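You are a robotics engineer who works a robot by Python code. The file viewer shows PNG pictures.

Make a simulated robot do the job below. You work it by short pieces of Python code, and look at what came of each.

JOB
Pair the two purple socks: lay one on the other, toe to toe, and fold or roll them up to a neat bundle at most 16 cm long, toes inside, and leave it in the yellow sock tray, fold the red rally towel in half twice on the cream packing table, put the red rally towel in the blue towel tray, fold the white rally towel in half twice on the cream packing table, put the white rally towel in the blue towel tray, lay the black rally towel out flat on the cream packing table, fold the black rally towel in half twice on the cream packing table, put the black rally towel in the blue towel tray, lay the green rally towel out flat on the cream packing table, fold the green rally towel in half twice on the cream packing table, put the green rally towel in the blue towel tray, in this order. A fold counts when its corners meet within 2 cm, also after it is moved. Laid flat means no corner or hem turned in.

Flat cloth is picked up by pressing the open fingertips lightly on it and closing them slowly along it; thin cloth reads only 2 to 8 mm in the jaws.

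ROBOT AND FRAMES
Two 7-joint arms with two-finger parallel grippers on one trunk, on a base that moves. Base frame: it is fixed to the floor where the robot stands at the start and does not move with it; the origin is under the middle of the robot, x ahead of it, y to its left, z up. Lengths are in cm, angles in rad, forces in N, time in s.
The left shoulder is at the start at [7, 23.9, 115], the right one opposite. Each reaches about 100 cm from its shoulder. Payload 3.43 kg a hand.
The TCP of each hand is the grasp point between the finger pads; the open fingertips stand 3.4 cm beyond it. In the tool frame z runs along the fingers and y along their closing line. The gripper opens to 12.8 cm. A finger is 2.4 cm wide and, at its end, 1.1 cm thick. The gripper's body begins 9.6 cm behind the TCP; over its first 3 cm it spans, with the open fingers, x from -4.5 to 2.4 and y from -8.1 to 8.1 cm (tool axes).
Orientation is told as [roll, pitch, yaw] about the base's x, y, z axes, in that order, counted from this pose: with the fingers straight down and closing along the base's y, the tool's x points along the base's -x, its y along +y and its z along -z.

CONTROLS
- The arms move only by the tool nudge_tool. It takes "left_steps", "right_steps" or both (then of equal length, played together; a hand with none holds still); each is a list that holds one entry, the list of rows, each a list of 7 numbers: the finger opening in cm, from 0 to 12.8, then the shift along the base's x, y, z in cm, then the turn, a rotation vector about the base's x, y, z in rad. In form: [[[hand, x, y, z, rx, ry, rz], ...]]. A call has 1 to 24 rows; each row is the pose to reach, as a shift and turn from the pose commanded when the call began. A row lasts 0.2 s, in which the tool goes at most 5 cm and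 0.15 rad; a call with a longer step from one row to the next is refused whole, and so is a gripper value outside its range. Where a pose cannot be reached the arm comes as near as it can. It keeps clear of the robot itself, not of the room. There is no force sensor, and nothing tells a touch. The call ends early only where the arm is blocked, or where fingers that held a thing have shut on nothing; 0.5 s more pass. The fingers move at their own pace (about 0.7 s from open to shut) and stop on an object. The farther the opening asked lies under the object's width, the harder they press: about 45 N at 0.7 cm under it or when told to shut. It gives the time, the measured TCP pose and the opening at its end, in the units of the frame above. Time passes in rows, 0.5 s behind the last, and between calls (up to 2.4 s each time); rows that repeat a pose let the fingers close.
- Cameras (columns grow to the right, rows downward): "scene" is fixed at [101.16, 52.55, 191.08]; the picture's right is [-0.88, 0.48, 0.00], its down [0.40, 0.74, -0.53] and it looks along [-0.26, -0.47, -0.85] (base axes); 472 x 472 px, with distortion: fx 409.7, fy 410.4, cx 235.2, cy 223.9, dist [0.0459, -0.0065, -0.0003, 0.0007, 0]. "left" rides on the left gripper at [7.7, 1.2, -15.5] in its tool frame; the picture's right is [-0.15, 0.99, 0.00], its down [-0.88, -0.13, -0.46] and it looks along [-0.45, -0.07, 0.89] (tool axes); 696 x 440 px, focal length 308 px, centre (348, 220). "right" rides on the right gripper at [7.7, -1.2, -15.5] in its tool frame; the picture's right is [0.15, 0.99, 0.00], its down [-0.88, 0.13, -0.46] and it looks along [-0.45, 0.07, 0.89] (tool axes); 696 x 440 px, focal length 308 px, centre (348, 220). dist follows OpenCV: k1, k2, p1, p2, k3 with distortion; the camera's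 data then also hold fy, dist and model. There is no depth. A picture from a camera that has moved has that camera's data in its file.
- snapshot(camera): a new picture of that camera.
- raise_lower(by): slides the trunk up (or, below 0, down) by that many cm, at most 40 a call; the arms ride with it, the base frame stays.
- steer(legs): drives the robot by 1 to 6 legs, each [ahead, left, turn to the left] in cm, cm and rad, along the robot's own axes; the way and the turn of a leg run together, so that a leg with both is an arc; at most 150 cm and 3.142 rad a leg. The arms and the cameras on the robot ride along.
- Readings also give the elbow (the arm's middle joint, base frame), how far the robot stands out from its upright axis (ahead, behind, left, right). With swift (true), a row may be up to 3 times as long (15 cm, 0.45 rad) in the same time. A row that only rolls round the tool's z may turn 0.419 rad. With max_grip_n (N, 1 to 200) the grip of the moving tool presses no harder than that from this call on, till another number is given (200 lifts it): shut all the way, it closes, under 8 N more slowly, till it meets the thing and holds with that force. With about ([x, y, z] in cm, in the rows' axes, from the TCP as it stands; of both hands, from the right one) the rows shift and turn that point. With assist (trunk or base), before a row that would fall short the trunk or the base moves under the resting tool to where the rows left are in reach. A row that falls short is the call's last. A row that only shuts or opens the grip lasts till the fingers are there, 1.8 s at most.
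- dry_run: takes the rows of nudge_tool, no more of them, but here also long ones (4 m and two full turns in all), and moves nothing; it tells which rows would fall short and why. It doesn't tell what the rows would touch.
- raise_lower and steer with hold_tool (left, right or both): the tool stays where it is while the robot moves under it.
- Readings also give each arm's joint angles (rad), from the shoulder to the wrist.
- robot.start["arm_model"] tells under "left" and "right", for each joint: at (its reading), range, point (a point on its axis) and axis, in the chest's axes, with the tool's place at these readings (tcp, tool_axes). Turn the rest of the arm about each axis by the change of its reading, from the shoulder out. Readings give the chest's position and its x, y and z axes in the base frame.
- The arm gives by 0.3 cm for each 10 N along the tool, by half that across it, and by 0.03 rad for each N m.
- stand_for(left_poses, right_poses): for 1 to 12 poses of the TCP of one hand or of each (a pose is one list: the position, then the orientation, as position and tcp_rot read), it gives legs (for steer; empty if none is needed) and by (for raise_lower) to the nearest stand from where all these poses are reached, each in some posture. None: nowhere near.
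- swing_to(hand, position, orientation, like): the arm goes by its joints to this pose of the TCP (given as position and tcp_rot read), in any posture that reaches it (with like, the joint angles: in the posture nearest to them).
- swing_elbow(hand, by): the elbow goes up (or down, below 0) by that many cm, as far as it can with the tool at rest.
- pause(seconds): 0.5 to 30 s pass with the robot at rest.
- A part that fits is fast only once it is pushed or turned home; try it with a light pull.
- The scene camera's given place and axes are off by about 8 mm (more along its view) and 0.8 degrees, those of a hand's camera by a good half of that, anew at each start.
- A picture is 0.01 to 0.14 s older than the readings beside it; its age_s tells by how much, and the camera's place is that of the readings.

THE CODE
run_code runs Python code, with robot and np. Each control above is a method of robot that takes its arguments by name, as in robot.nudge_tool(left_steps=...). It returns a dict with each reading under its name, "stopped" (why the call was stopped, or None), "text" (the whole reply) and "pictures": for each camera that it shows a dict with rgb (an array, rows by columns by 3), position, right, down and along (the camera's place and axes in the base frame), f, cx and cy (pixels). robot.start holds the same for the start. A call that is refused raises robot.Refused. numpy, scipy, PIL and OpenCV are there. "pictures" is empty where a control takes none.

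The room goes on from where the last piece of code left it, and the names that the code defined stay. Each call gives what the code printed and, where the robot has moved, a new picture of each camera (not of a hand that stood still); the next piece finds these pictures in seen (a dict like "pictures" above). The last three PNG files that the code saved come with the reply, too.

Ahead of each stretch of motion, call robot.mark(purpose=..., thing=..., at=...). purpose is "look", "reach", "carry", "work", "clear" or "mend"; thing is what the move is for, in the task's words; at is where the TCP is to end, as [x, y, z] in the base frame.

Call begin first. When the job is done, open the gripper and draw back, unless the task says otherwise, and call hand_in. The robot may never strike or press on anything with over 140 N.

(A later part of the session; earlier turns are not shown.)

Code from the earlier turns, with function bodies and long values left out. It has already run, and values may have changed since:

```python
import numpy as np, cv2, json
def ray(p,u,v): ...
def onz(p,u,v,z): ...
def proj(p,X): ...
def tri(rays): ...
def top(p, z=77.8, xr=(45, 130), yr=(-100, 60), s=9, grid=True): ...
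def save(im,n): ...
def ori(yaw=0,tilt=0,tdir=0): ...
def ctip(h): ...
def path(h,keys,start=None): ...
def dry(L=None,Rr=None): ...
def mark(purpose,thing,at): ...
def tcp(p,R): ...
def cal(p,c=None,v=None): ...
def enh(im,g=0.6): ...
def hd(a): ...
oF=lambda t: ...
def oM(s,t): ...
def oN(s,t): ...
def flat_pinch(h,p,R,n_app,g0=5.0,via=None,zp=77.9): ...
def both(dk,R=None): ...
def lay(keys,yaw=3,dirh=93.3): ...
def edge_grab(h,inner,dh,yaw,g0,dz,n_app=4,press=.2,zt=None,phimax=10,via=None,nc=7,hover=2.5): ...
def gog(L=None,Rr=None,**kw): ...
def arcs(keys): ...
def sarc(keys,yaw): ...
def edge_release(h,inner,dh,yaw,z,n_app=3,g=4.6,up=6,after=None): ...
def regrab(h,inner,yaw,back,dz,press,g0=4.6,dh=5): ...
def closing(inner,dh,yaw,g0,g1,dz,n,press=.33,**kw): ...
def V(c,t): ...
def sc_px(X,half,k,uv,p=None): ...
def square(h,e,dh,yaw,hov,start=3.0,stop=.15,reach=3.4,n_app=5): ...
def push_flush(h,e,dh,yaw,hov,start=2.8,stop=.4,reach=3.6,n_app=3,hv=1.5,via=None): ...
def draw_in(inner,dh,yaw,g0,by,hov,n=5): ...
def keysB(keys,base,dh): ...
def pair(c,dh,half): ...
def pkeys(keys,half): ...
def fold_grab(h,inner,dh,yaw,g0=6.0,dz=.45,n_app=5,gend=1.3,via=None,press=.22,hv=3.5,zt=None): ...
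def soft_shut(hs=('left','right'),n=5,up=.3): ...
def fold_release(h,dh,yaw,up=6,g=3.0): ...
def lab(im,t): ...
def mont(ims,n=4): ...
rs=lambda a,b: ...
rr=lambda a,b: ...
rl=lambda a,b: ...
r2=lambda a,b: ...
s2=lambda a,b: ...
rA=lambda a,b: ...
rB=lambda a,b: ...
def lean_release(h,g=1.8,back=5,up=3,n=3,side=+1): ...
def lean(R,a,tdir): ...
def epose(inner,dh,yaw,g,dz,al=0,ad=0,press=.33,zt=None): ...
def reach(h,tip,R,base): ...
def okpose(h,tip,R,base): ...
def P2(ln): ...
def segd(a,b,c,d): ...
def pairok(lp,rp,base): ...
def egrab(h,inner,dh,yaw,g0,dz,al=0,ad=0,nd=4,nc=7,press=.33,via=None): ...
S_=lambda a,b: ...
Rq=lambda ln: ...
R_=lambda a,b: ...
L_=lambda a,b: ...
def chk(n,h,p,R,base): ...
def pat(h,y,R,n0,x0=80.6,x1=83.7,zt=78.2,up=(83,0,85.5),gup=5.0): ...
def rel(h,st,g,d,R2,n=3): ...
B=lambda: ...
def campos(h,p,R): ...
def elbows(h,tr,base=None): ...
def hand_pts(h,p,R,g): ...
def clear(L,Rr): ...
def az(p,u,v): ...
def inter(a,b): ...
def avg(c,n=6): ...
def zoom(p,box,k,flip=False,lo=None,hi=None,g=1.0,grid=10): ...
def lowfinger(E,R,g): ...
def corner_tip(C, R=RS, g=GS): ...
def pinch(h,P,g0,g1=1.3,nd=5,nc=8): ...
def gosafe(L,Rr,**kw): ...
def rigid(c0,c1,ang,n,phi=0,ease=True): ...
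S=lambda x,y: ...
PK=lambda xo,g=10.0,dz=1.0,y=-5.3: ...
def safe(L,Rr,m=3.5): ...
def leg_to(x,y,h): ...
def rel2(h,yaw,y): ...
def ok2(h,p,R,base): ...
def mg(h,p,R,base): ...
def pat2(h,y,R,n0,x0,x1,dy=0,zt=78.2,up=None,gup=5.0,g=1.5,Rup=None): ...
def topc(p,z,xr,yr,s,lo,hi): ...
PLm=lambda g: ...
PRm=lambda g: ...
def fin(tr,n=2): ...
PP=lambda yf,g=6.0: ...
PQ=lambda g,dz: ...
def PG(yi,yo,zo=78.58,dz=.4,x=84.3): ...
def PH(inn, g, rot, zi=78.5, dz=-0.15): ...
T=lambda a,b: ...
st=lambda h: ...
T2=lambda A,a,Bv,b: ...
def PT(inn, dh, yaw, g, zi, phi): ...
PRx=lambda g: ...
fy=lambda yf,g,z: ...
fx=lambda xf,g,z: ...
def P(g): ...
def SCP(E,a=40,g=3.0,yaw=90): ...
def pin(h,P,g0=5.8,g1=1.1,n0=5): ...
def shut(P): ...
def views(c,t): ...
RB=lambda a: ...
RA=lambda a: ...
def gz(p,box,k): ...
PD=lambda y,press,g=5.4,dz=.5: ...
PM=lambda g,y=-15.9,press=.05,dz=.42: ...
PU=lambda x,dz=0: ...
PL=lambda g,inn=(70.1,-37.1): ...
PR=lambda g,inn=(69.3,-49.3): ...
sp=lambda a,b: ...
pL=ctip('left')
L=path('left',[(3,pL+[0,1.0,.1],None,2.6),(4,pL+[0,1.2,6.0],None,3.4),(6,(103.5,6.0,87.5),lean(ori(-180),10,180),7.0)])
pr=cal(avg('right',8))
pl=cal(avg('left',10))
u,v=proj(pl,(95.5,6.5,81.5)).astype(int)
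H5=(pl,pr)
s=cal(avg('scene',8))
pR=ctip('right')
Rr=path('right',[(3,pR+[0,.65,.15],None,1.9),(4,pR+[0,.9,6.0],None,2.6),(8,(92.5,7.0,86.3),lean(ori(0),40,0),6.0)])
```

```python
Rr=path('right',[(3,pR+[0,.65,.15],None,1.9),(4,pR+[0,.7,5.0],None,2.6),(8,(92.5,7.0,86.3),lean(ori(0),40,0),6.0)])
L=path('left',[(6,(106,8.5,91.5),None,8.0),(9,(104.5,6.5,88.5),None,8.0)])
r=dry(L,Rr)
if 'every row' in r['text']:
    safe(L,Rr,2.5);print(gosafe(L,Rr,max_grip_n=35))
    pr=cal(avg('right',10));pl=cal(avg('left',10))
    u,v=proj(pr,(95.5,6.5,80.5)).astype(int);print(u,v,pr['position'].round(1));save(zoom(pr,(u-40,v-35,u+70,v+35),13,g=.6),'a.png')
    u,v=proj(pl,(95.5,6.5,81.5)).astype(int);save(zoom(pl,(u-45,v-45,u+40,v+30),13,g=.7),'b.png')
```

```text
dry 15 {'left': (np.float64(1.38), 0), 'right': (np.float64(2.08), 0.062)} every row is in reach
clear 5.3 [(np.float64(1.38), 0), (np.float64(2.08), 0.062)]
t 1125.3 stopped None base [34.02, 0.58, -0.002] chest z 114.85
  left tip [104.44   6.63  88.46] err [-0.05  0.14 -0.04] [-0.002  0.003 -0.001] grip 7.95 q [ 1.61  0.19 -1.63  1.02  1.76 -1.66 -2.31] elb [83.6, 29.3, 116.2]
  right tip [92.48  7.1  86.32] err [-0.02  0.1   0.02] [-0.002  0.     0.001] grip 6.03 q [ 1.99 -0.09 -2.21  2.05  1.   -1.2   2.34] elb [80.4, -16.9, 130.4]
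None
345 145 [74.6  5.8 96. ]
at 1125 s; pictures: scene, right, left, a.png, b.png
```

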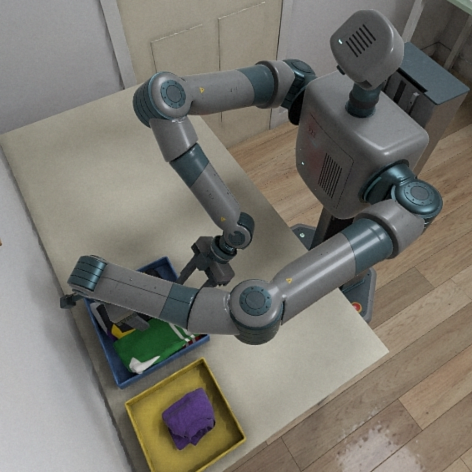

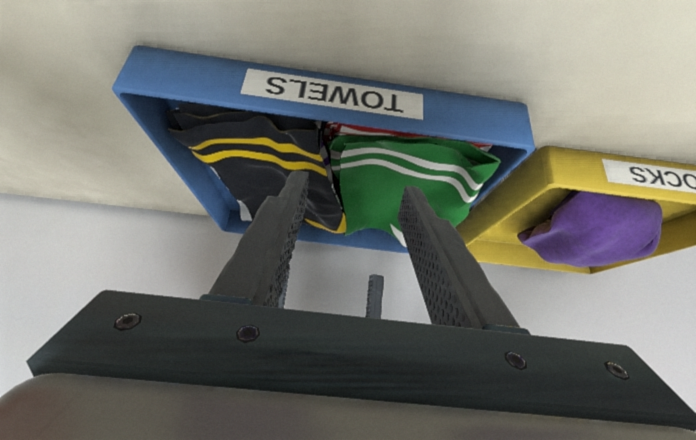

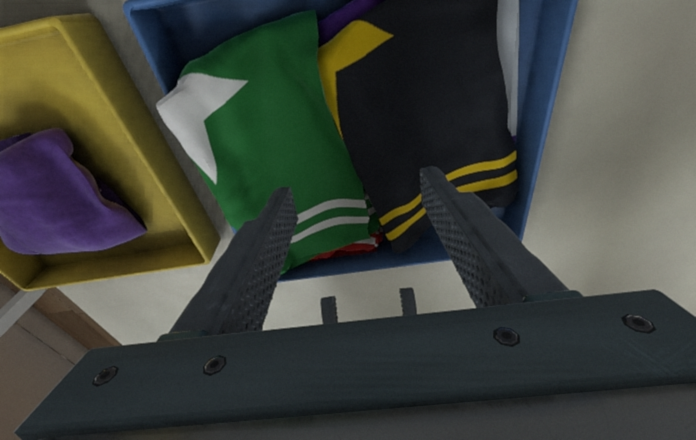

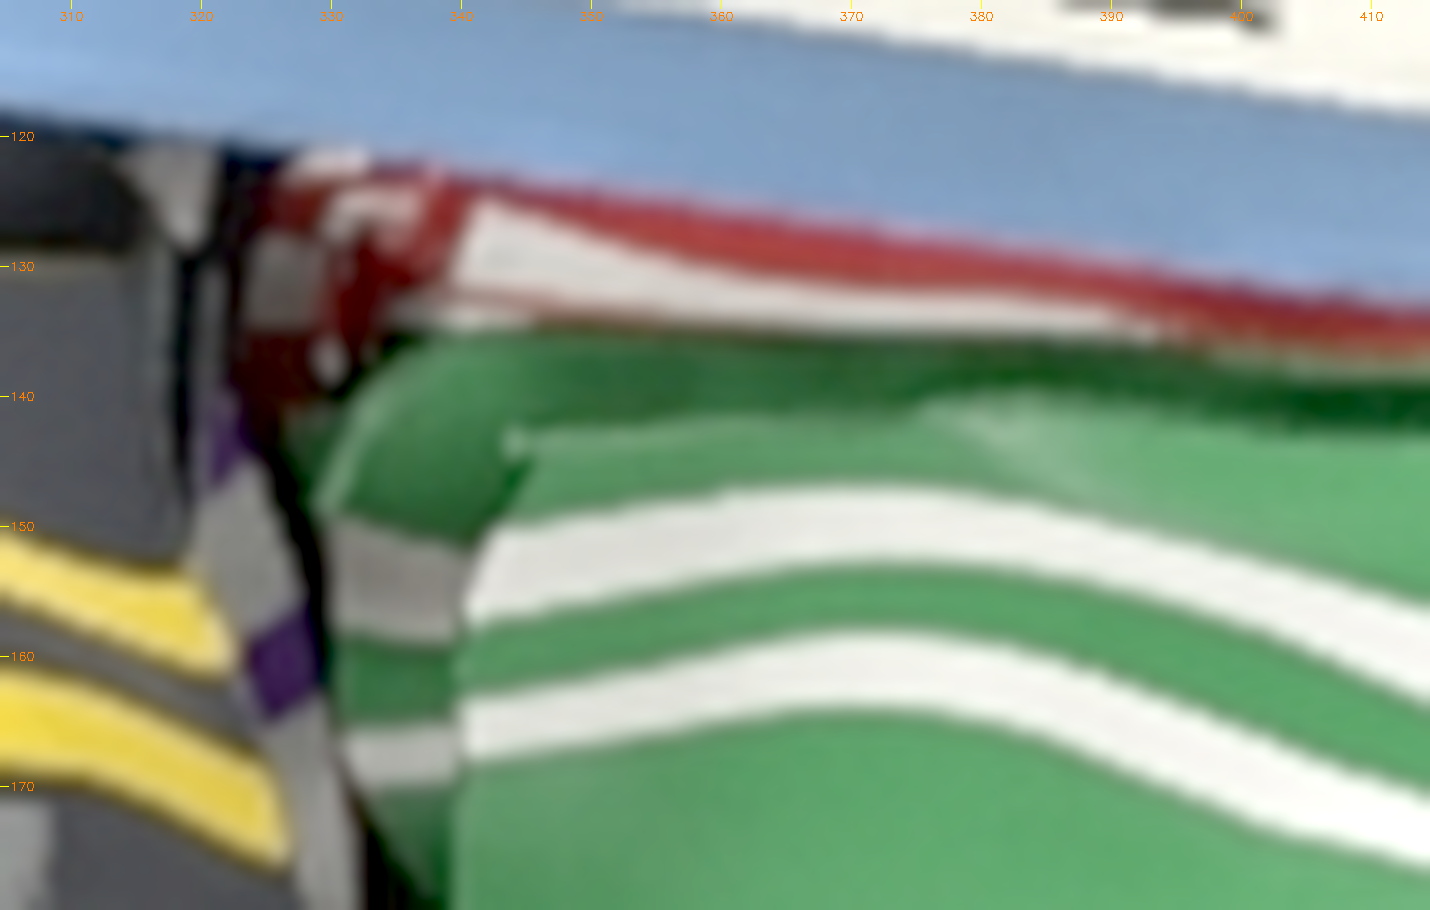

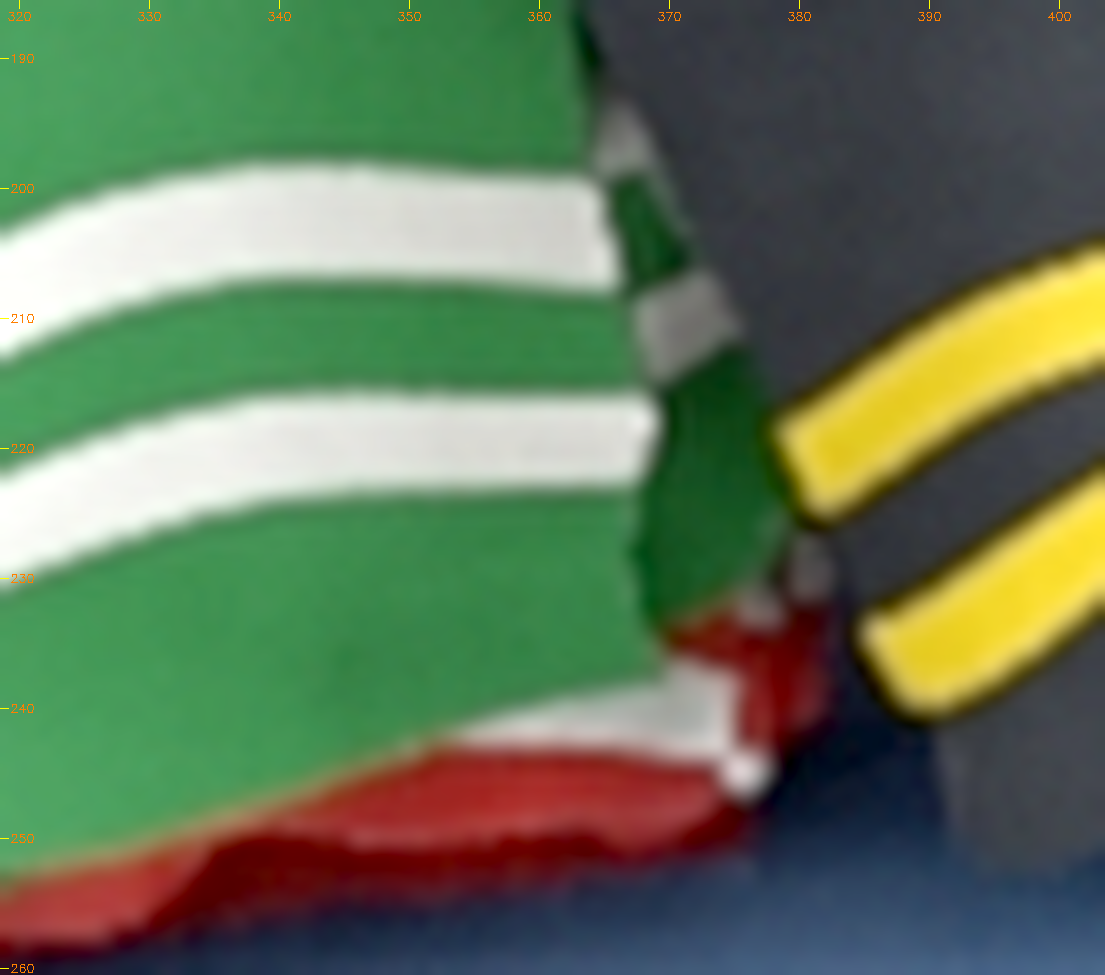

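```python
ims=[robot.snapshot(camera='right')['pictures']['right']['rgb'].astype(float) for i in range(24)]
m=np.mean(ims,0);q=dict(pr);q['rgb']=m
def fz(m,box,k,hi,g=.6,grid=5):
    x0,y0,x1,y1=box
    im=cv2.resize(m[y0:y1,x0:x1].astype(np.float32),None,fx=k,fy=k,interpolation=cv2.INTER_CUBIC)
    im=np.ascontiguousarray((255*np.clip(im/hi,0,1)**g).astype(np.uint8))
    for u in range((x0//grid+1)*grid,x1,grid):
        c=int((u-x0+.5)*k);cv2.line(im,(c,0),(c,8),(255,255,0),1);cv2.putText(im,str(u),(c-12,20),0,.4,(255,128,0),1)
    for v in range((y0//grid+1)*grid,y1,grid):
        c=int((v-y0+.5)*k);cv2.line(im,(0,c),(8,c),(255,255,0),1);cv2.putText(im,str(v),(10,c+4),0,.4,(255,128,0),1)
    return im
save(fz(m,(315,122,365,165),22,90,.8)[::-1,::-1].copy(),'a.png')
save(fz(m,(315,122,365,165),22,90,.8),'b.png')
save(fz(H5[1]['rgb'].astype(float),(185,120,235,185),16,90,.8),'c.png')
print('c4',T((369.5,238),(343.5,143)),'c3',T((379.5,223),(329.5,148)))
for z in (79.3,79.8,80.3): print(z,onz(pr,326.5,142,z).round(1),onz(pr,334,135.5,z).round(1),onz(pr,345,134.5,z).round(1))
print('red s1',T((374,243.5),(341,125)),T((375.5,237.5),(339,131.5)))
```

```text
c4 (array([94.35,  6.19, 81.18]), 0.07) c3 (array([95.82,  5.06, 80.78]), 0.14)
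79.3 [97.1  4.8 79.3] [96.   5.4 79.3] [95.7  6.3 79.3]
79.8 [96.4  4.9 79.8] [95.4  5.4 79.8] [95.   6.3 79.8]
80.3 [95.7  4.9 80.3] [94.7  5.4 80.3] [94.4  6.3 80.3]
red s1 (array([93.01,  5.8 , 80.61]), 0.08) (array([93.81,  5.64, 80.59]), 0.15)
at 1125 s; pictures: a.png, b.png, c.png
```

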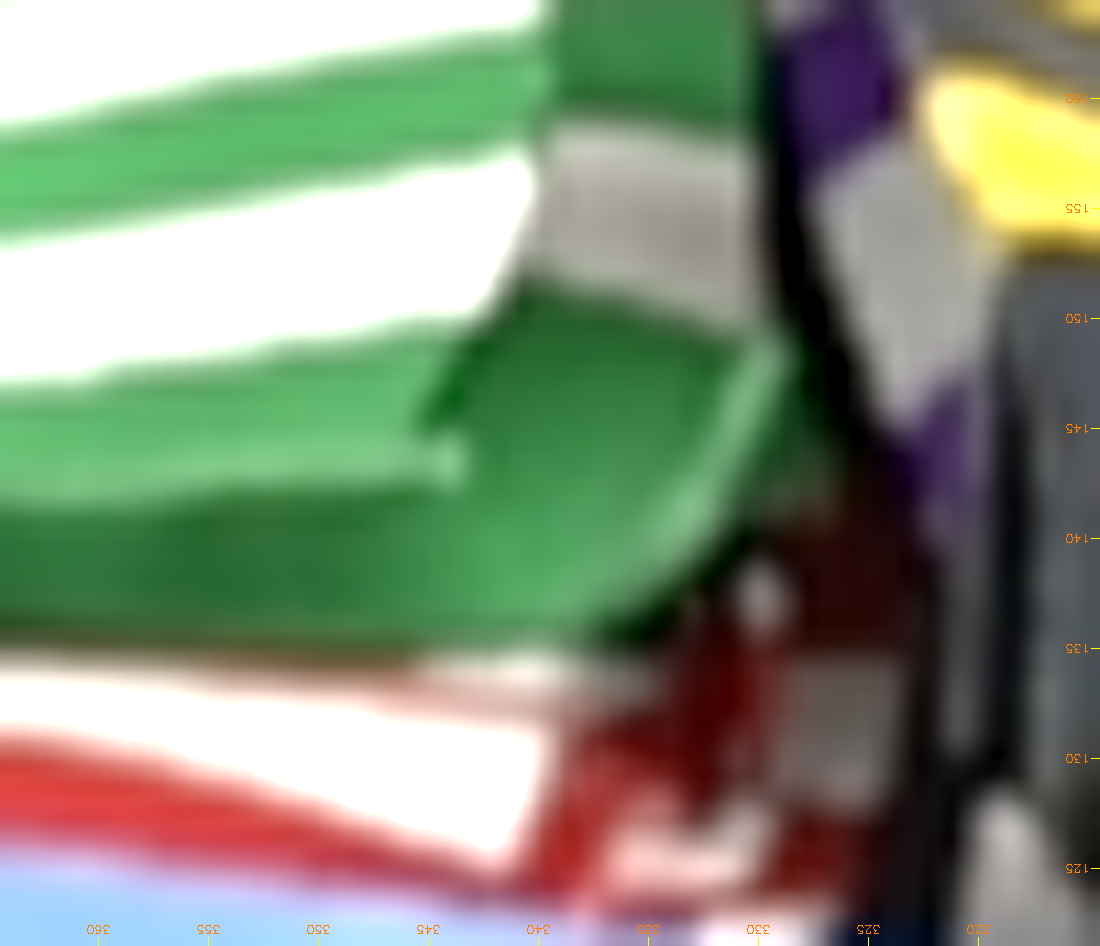

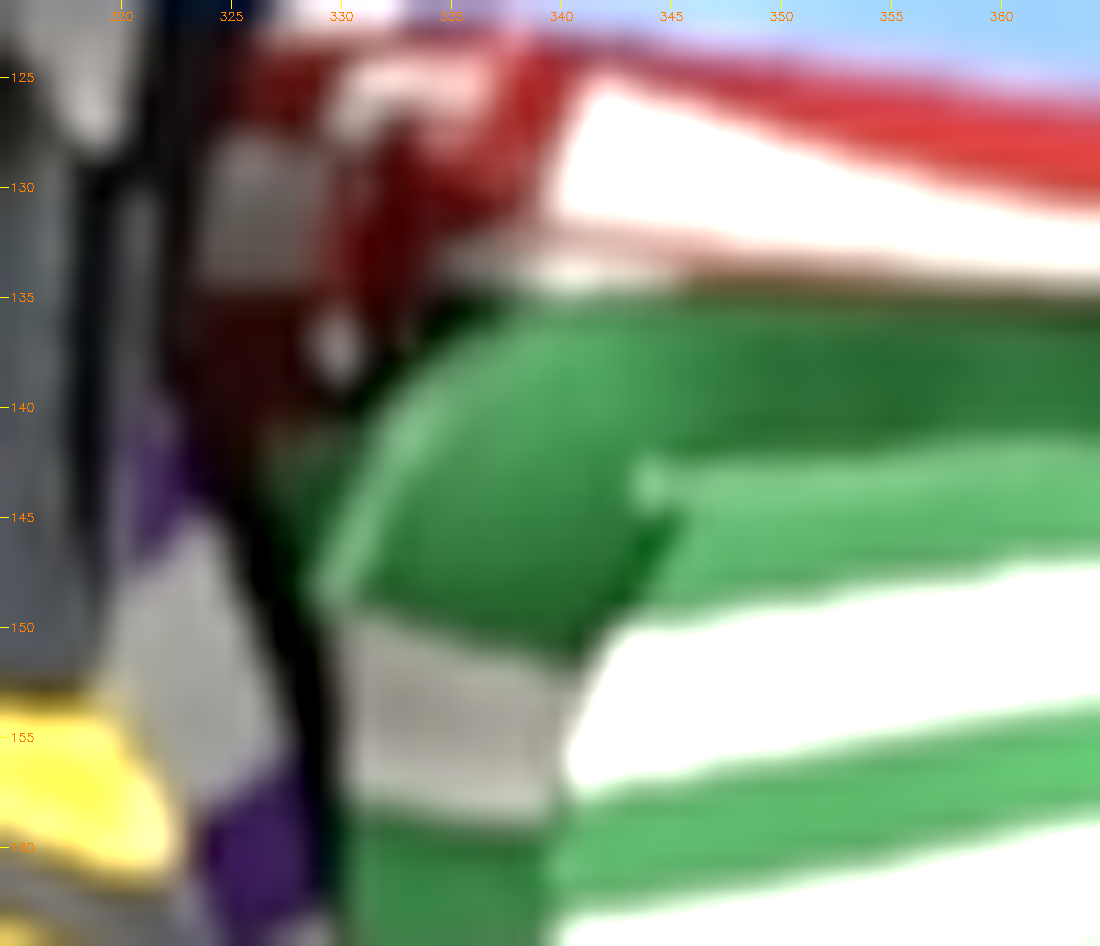

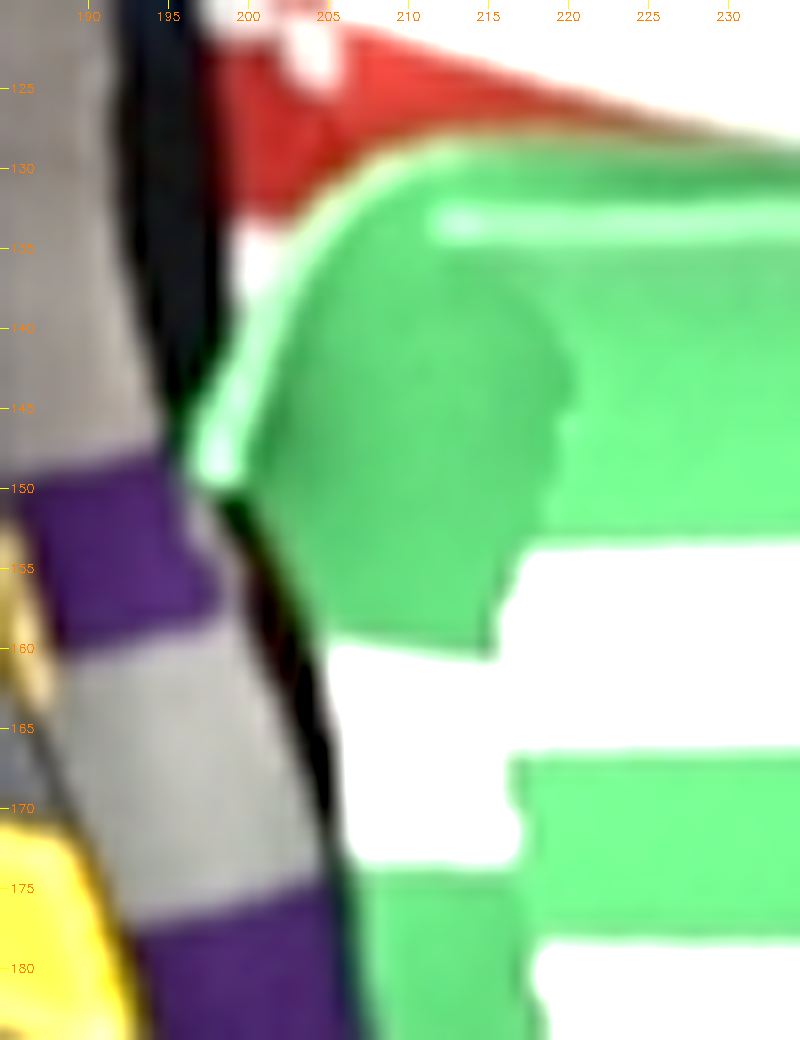

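```python
np.set_printoptions(linewidth=220)
sub=m[132:148,324:341]
print((sub[...,1]-sub[...,0]).round().astype(int))
s=cal(avg('scene',10));H6=(pl,pr,s)
save(zoom(pr,(400,120,530,260),7,g=.7),'a.png')
save(zoom(s,(100,300,215,390),10,g=.7),'b.png')
save(zoom(pl,(140,40,320,290),4,g=.7),'c.png')
```

```text
[[ -2  -2  -3  -3  -7 -13 -18 -18 -16 -16 -15 -13 -12 -13 -15 -15 -14]
 [ -3  -3  -3  -4  -8 -14 -19 -18 -16 -15 -12  -8  -6  -6  -8  -9 -11]
 [ -4  -4  -5  -6  -8 -14 -18 -16 -13 -12  -8  -4  -1   0   0  -1  -2]
 [ -5  -6  -7  -7  -9 -12 -14 -13 -10  -8  -5   0   3   6   8   9  10]
 [ -6  -7  -8  -8  -8  -9  -9  -8  -7  -5   0   4   9  13  17  19  21]
 [ -6  -7  -8  -8  -7  -6  -5  -4  -3   0   5  10  16  20  24  27  28]
 [ -6  -7  -7  -7  -6  -4  -2  -1   1   5  11  16  20  24  27  30  31]
 [ -5  -6  -7  -7  -6  -3  -1   1   5  11  17  21  24  26  29  31  31]
 [ -5  -6  -6  -7  -5  -3   1   4  10  17  22  24  26  27  29  30  31]
 [ -4  -4  -5  -5  -3   0   4   9  15  22  25  25  26  28  29  29  30]
 [ -3  -3  -3  -1   2   5   8  13  19  24  25  25  26  27  29  29  29]
 [ -3  -2   0   3   7  10  13  17  22  25  25  25  26  27  28  28  28]
 [ -3  -1   1   5   9  12  16  20  23  24  25  26  26  27  27  27  27]
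 [ -3  -1   0   4   9  14  19  22  24  24  24  25  25  26  26  26  26]
 [ -2  -1   0   3   9  15  20  23  23  23  24  24  24  25  25  25  25]
 [ -1   0   0   1   7  15  20  22  22  22  23  23  24  24  24  24  23]]
at 1125 s; pictures: a.png, b.png, c.png
```

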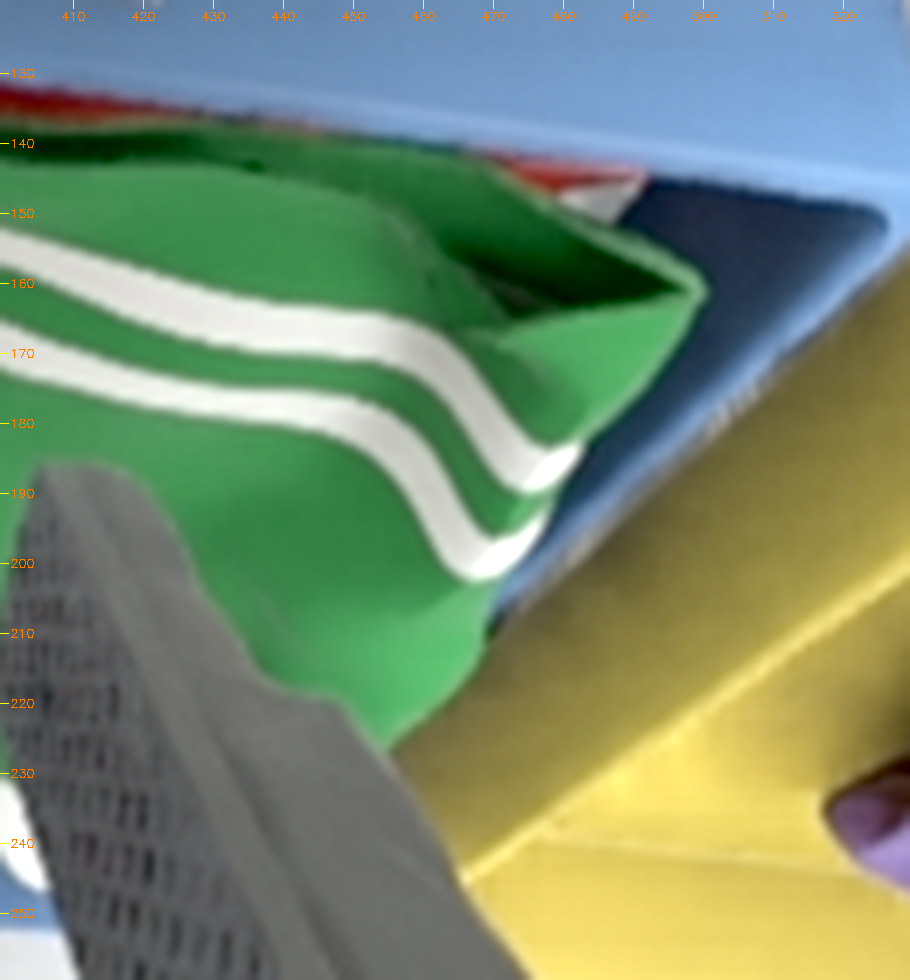

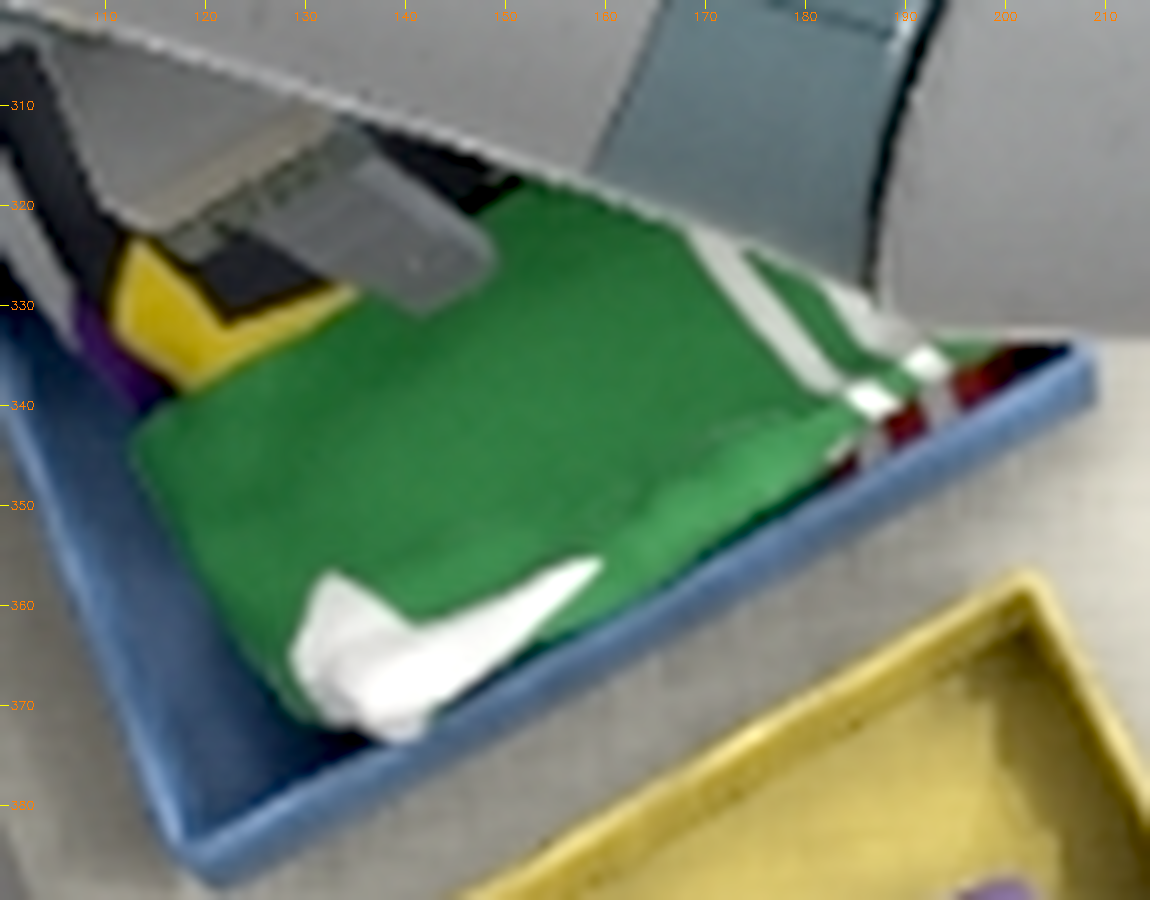

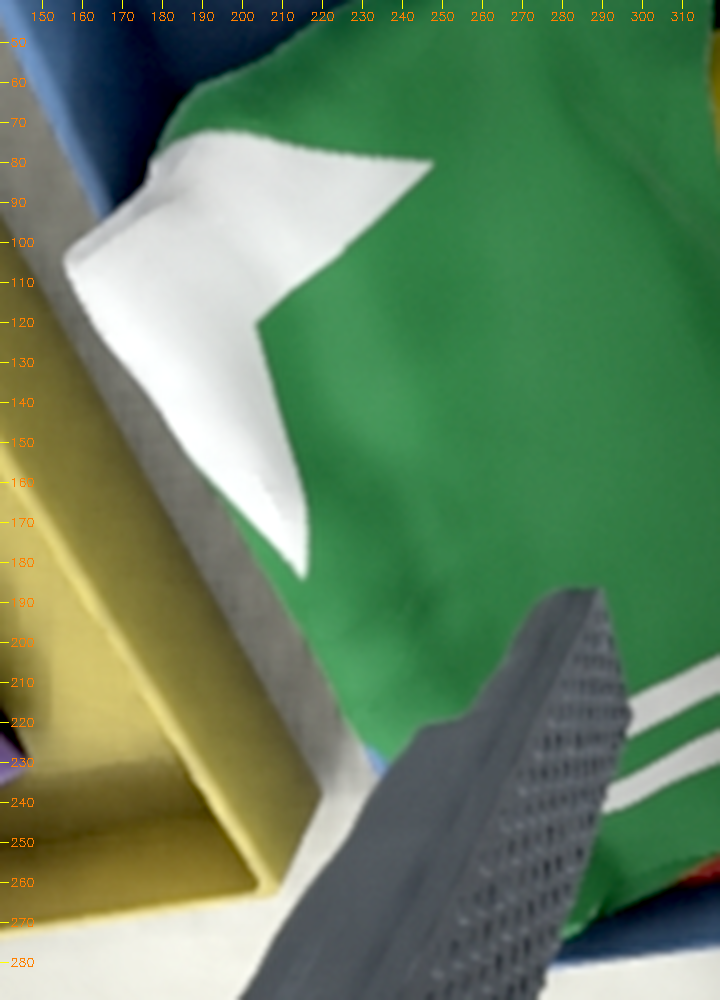

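```python
def SC(E,g,a=25):
    R=ori(90,a,0);yu=R[:,1]*(1 if R[2,1]>0 else -1)
    return np.array(E,float)+yu*g/2,R,g
a=SC((93.3,7.4,83.6),2.4);b=SC((93.55,7.4,81.7),2.4)
Rr=path('right',[(12,*a),(3,*b)])
mark('mend','green rally towel',tcp(*b[:2]))
r=dry(None,Rr)
if 'every row' in r['text']:
    safe(None,Rr,2.5);print(gosafe(None,Rr,max_grip_n=20))
    pr=cal(avg('right',12));pl=cal(avg('left',10))
    u,v=proj(pr,(95,6,80.7)).astype(int);print(u,v,pr['position'].round(1));save(zoom(pr,(u-55,v-40,u+55,v+50),11,g=.6),'a.png')
    u,v=proj(pl,(95.5,6.5,81.5)).astype(int);save(zoom(pl,(u-45,v-45,u+40,v+40),12,g=.7),'b.png')
```

```text
dry 15 {'right': (np.float64(0.75), 0.132)} every row is in reach
clear 6.4 [(np.float64(0.75), 0.132)]
t 1128.8 stopped None base [34.02, 0.58, -0.002] chest z 114.81
  left tip [104.44   6.64  88.46] err [-0.05  0.15 -0.04] [-0.002  0.003 -0.001] grip 7.95 q [ 1.61  0.19 -1.63  1.02  1.76 -1.66 -2.31] elb [83.6, 29.4, 116.2]
  right tip [94.64  7.53 82.21] err [-0.    0.14  0.  ] [-0.002 -0.002 -0.002] grip 2.43 q [ 1.94 -0.05 -2.23  1.82  1.3  -0.97  0.41] elb [81.3, -18.6, 128.3]
None
359 163 [87.9  0.1 99.9]
at 1129 s; pictures: scene, right, a.png, b.png
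```

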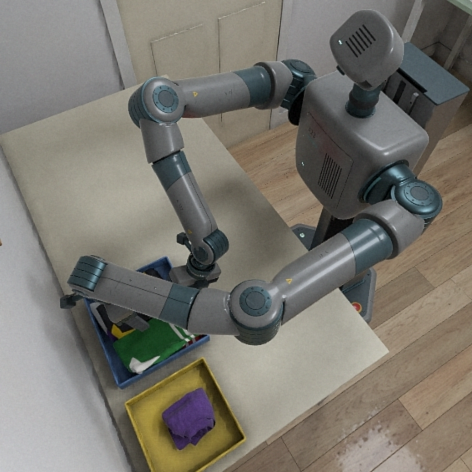

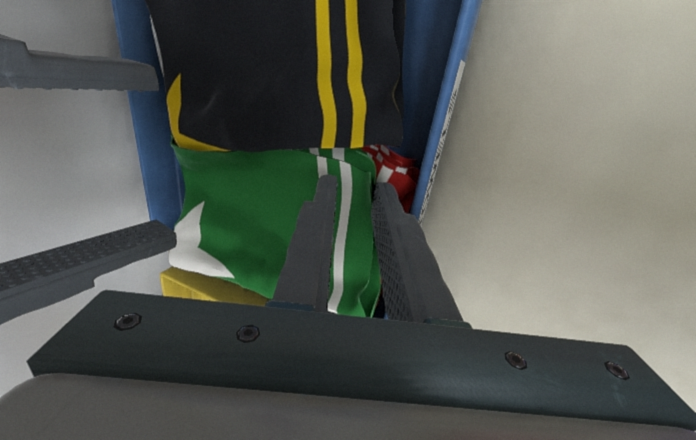

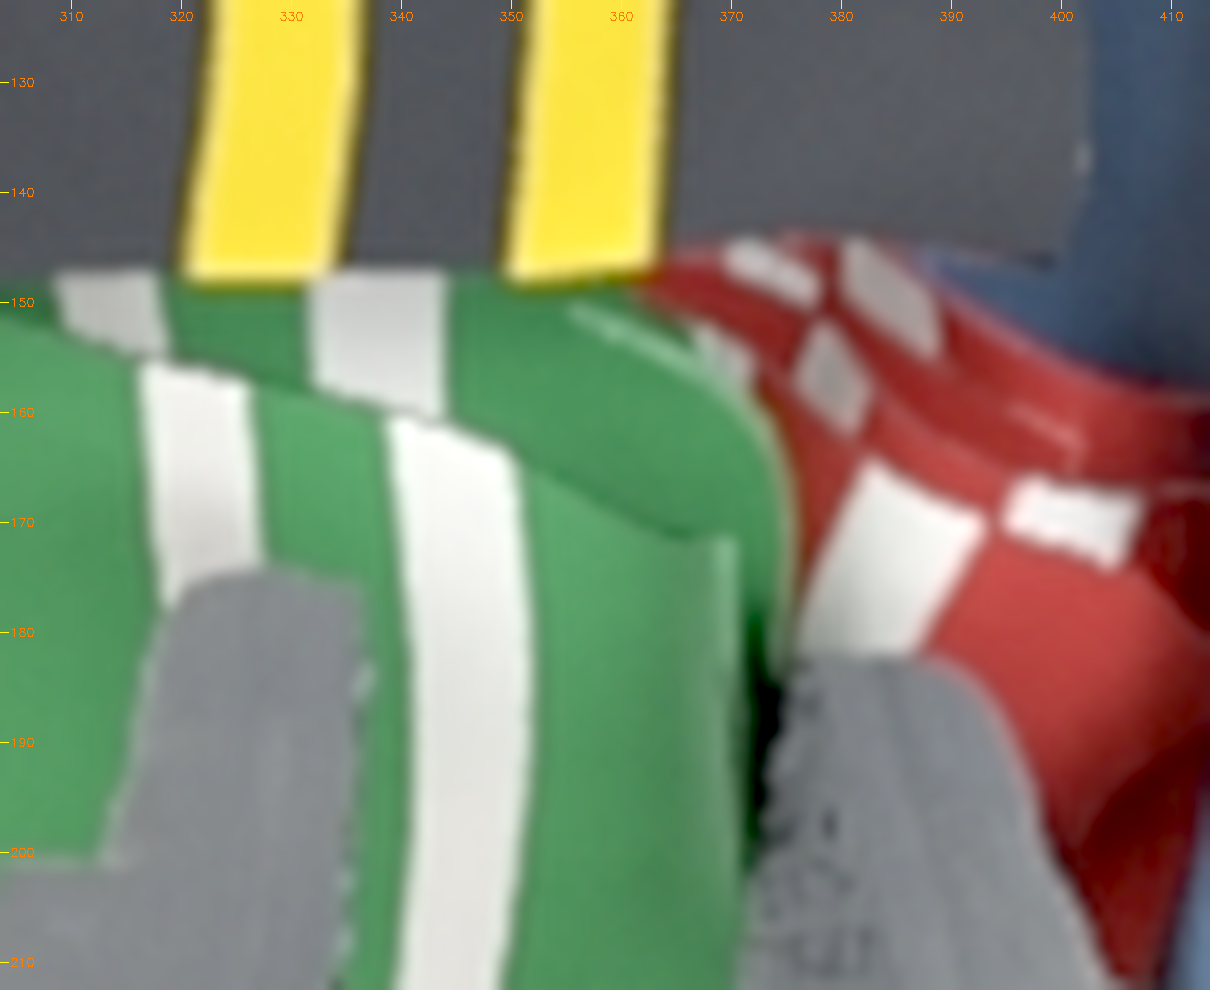

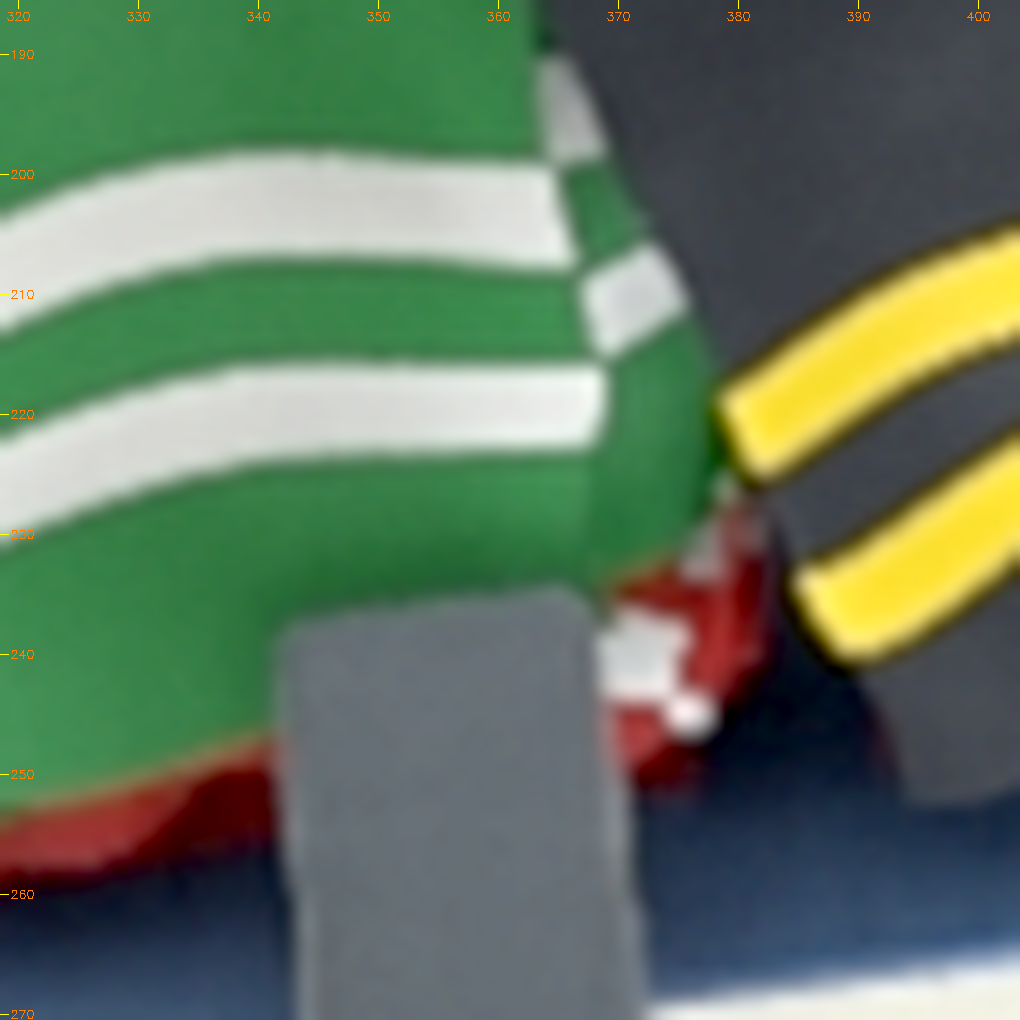

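```python
H7=(pl,pr)
t3=lambda *a:(lambda r:(r[0].round(2),np.round(r[1],2)))(tri([ray(p,*px) for p,px in a]))
print('c4',t3((H6[0],(369.5,238)),(H6[1],(343.5,143)),(pr,(369.5,171.5))))
print('c3',t3((H6[0],(379.5,223)),(H6[1],(329.5,148)),(pr,(355.5,150.5))))
print('s4',t3((H6[0],(368,222.5)),(H6[1],(343,150)),(pr,(350,164))))
print('rim3',[T2(H6[1],(340,135),pr,px) for px in ((373,162),(375,168))])
for z in (79.6,80,80.3): print(z,onz(pr,361,149.5,z).round(1),onz(pr,366,153,z).round(1))
print(proj(pr,(96.3,4.9,79.85)).round(1),proj(pr,(95.1,5.7,80)).round(1),'E',proj(pr,(93.55,6.34,81.7)).round(1))
save(fz(pr['rgb'].astype(float),(340,140,385,185),22,130,.9),'a.png')
```

```text
c4 (array([94.21,  6.2 , 81.14]), array([0.11, 0.13, 0.14]))
c3 (array([95.64,  5.11, 80.73]), array([0.23, 0.17, 0.21]))
s4 (array([95.86,  6.21, 80.62]), array([0.17, 0.15, 0.12]))
rim3 [(array([94.18,  5.81, 80.54]), 0.11), (array([93.8 ,  5.93, 80.92]), 0.02)]
79.6 [95.5  5.3 79.6] [95.1  5.5 79.6]
80 [95.3  5.2 80. ] [94.9  5.4 80. ]
80.3 [95.2  5.1 80.3] [94.8  5.3 80.3]
[350.1 141.4] [363. 157.] E [373.4 177.5]
at 1129 s; pictures: a.png
```

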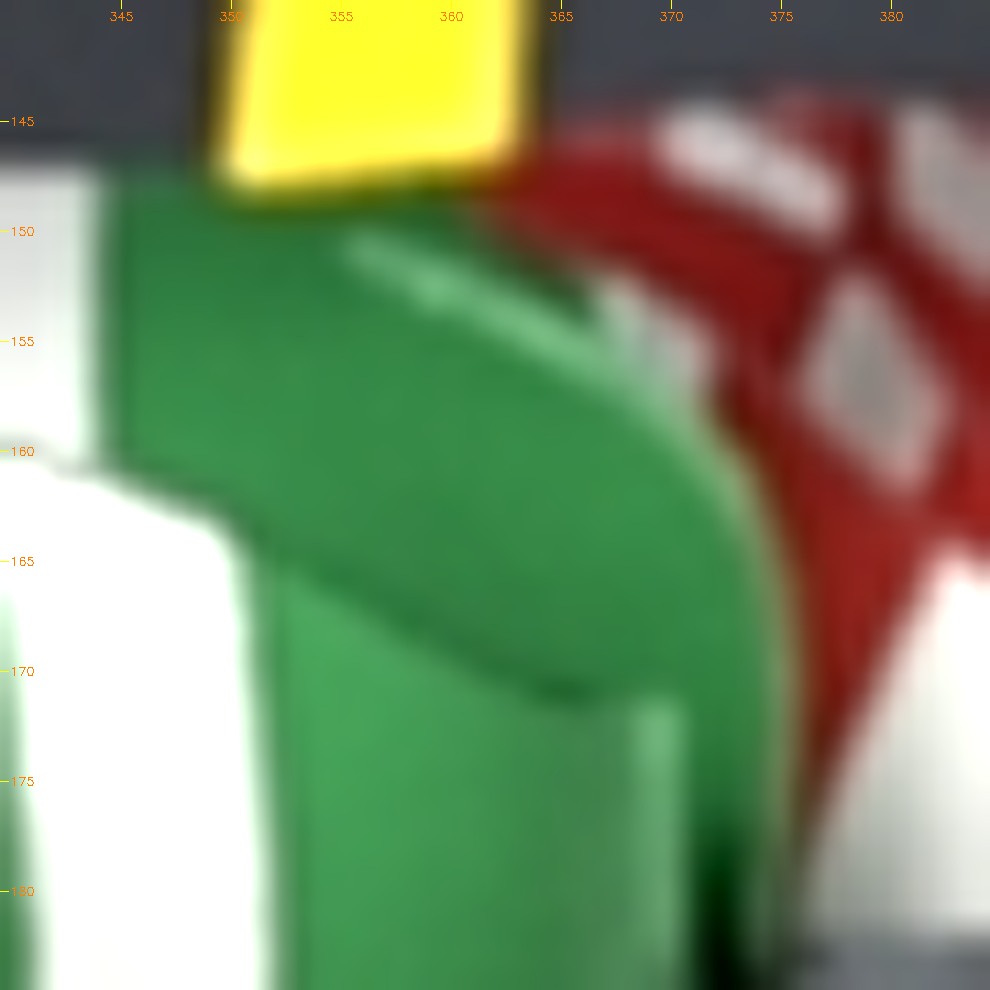

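```python
Y=7.15
mark('mend','green rally towel',tcp(*SC((94.9,Y,80.85),.2)[:2]))
Rr=path('right',[(3,*SC((93.6,Y,80.85),2.4)),(5,*SC((94.9,Y,80.85),2.0))])+[SC((94.9,Y,80.85),g) for g in (1.6,1.2,.8)]
p,R,_=SC((94.9,Y,80.85),.3);Rr+=[(p,R,0.4),(p,R,0.0),(p,R,0.0)]
safe(None,Rr,2.5);print(gosafe(None,Rr,max_grip_n=15))
pr=cal(avg('right',12));pl=cal(avg('left',10))
u,v=proj(pr,(95,6,80.7)).astype(int);save(zoom(pr,(u-50,v-40,u+50,v+45),11,g=.6),'a.png')
u,v=proj(pl,(95.5,6.5,81.5)).astype(int);save(zoom(pl,(u-45,v-45,u+40,v+40),12,g=.7),'b.png')
```

```text
clear 6.7 [(np.float64(0.4), 0.0)]
t 1132.8 stopped None base [34.02, 0.58, -0.002] chest z 114.81
  left tip [104.45   6.65  88.47] err [-0.04  0.16 -0.03] [-0.002  0.003 -0.001] grip 7.95 q [ 1.61  0.19 -1.63  1.02  1.76 -1.66 -2.31] elb [83.6, 29.3, 116.2]
  right tip [94.99  7.22 80.9 ] err [-0.04  0.07 -0.01] [ 0.     0.001 -0.002] grip 0.18 q [ 1.91 -0.04 -2.24  1.81  1.27 -0.96  0.41] elb [81.7, -18.9, 127.2]
None
at 1133 s; pictures: scene, right, a.png, b.png
```

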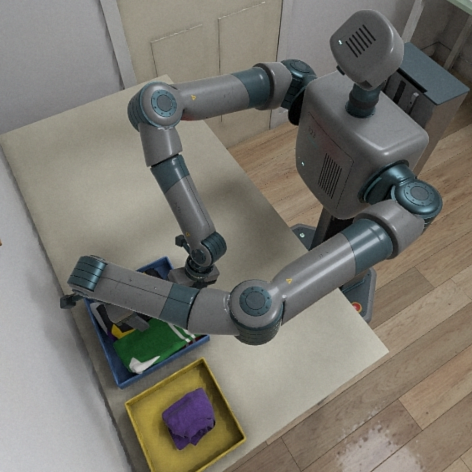

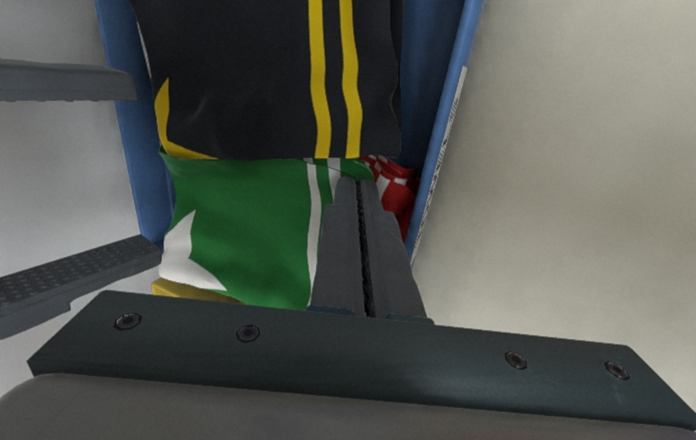

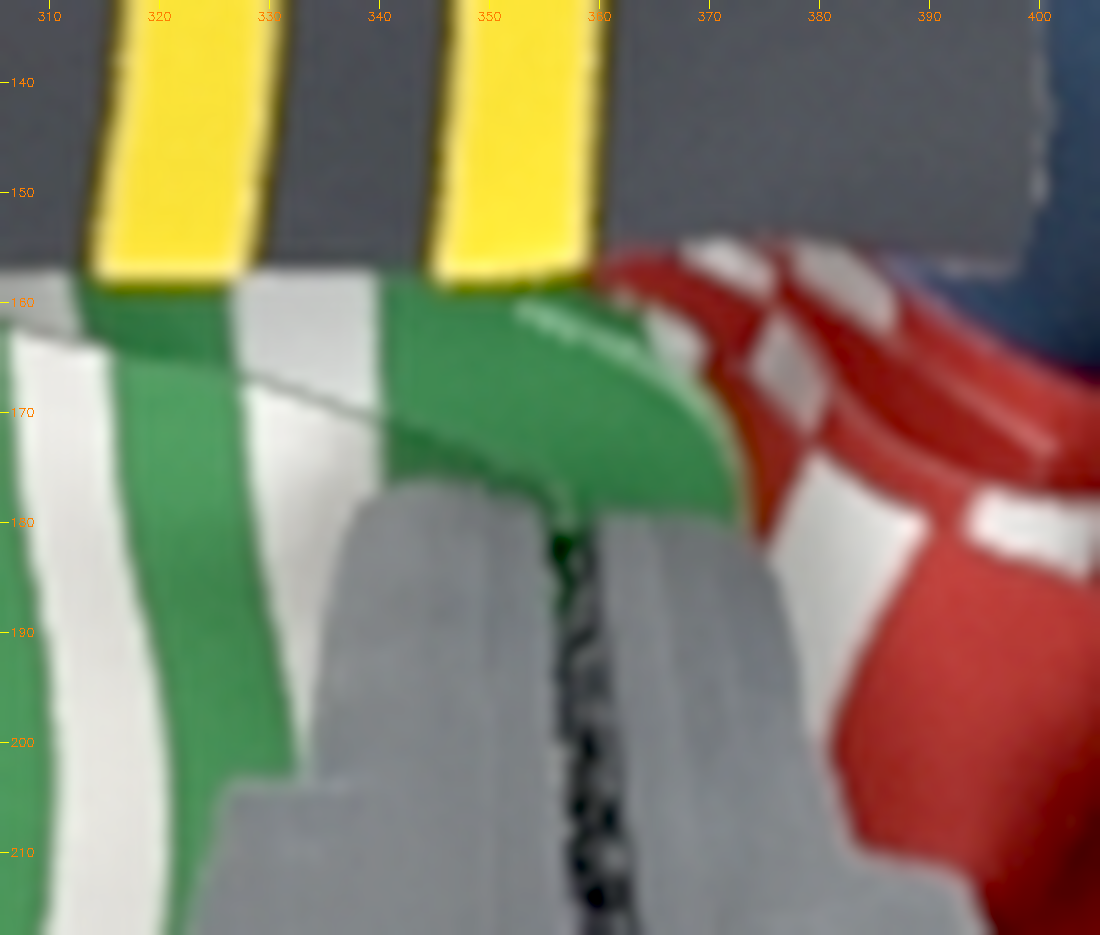

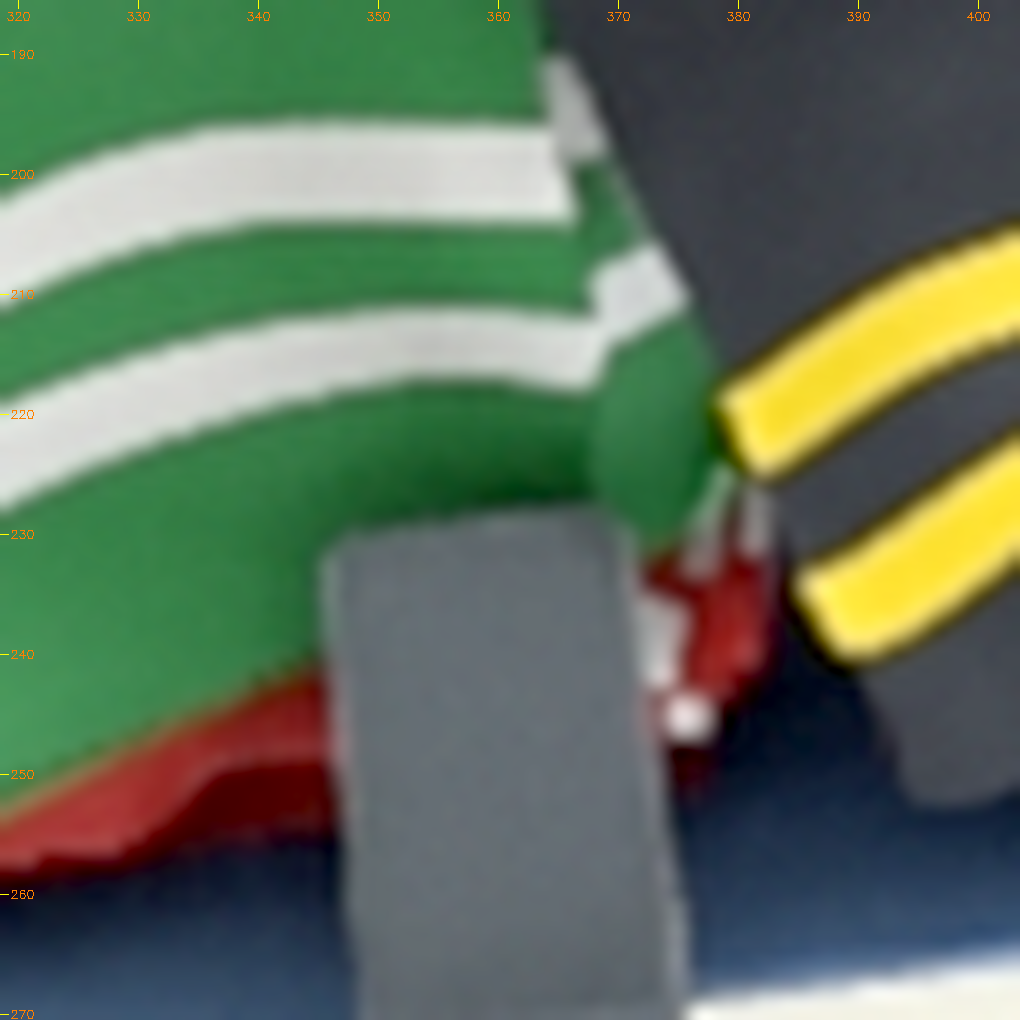

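```python
E1=np.array((95.85,Y-1.15,81.25))
mark('mend','green rally towel',tcp(*SC(E1,.2)[:2]))
p,R,_=SC(E1,.3);p0=ctip('right')
Rr=path('right',[(2,p0+[.2,-.2,.45],None,0.0),(4,p,None,0.0)])
print(gosafe(None,Rr,max_grip_n=15,quiet=True))
PRE=(cal(avg('left',4)),cal(avg('right',4)))
mark('clear','green rally towel',(92.5,8,87.5))
Rr=path('right',[(3,*SC(E1,2.0)),(3,*SC(E1+[-1.0,.1,.7],2.4)),(4,*SC((92.9,8.0,84.0),2.6))])
safe(None,Rr,2.5);print(gosafe(None,Rr,max_grip_n=15))
pr=cal(avg('right',12));pl=cal(avg('left',10))
u,v=proj(pr,(95,6,80.7)).astype(int);save(zoom(pr,(u-50,v-40,u+50,v+45),11,g=.6),'a.png')
u,v=proj(pl,(95.5,6.5,81.5)).astype(int);save(zoom(pl,(u-45,v-45,u+40,v+40),12,g=.7),'b.png')
```

```text
None
clear 5.6 [(np.float64(1.09), 0.0)]
t 1136.9 stopped None base [34.02, 0.58, -0.002] chest z 114.77
  left tip [104.45   6.66  88.46] err [-0.04  0.17 -0.04] [-0.002  0.003 -0.001] grip 7.95 q [ 1.61  0.19 -1.63  1.02  1.76 -1.66 -2.31] elb [83.6, 29.3, 116.2]
  right tip [94.06  8.1  84.5 ] err [-0.01  0.09 -0.05] [ 0.005  0.001 -0.002] grip 2.58 q [ 1.93 -0.01 -2.14  1.84  1.31 -1.05  0.38] elb [81.5, -20.1, 128.2]
None
at 1137 s; pictures: scene, right, a.png, b.png
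```

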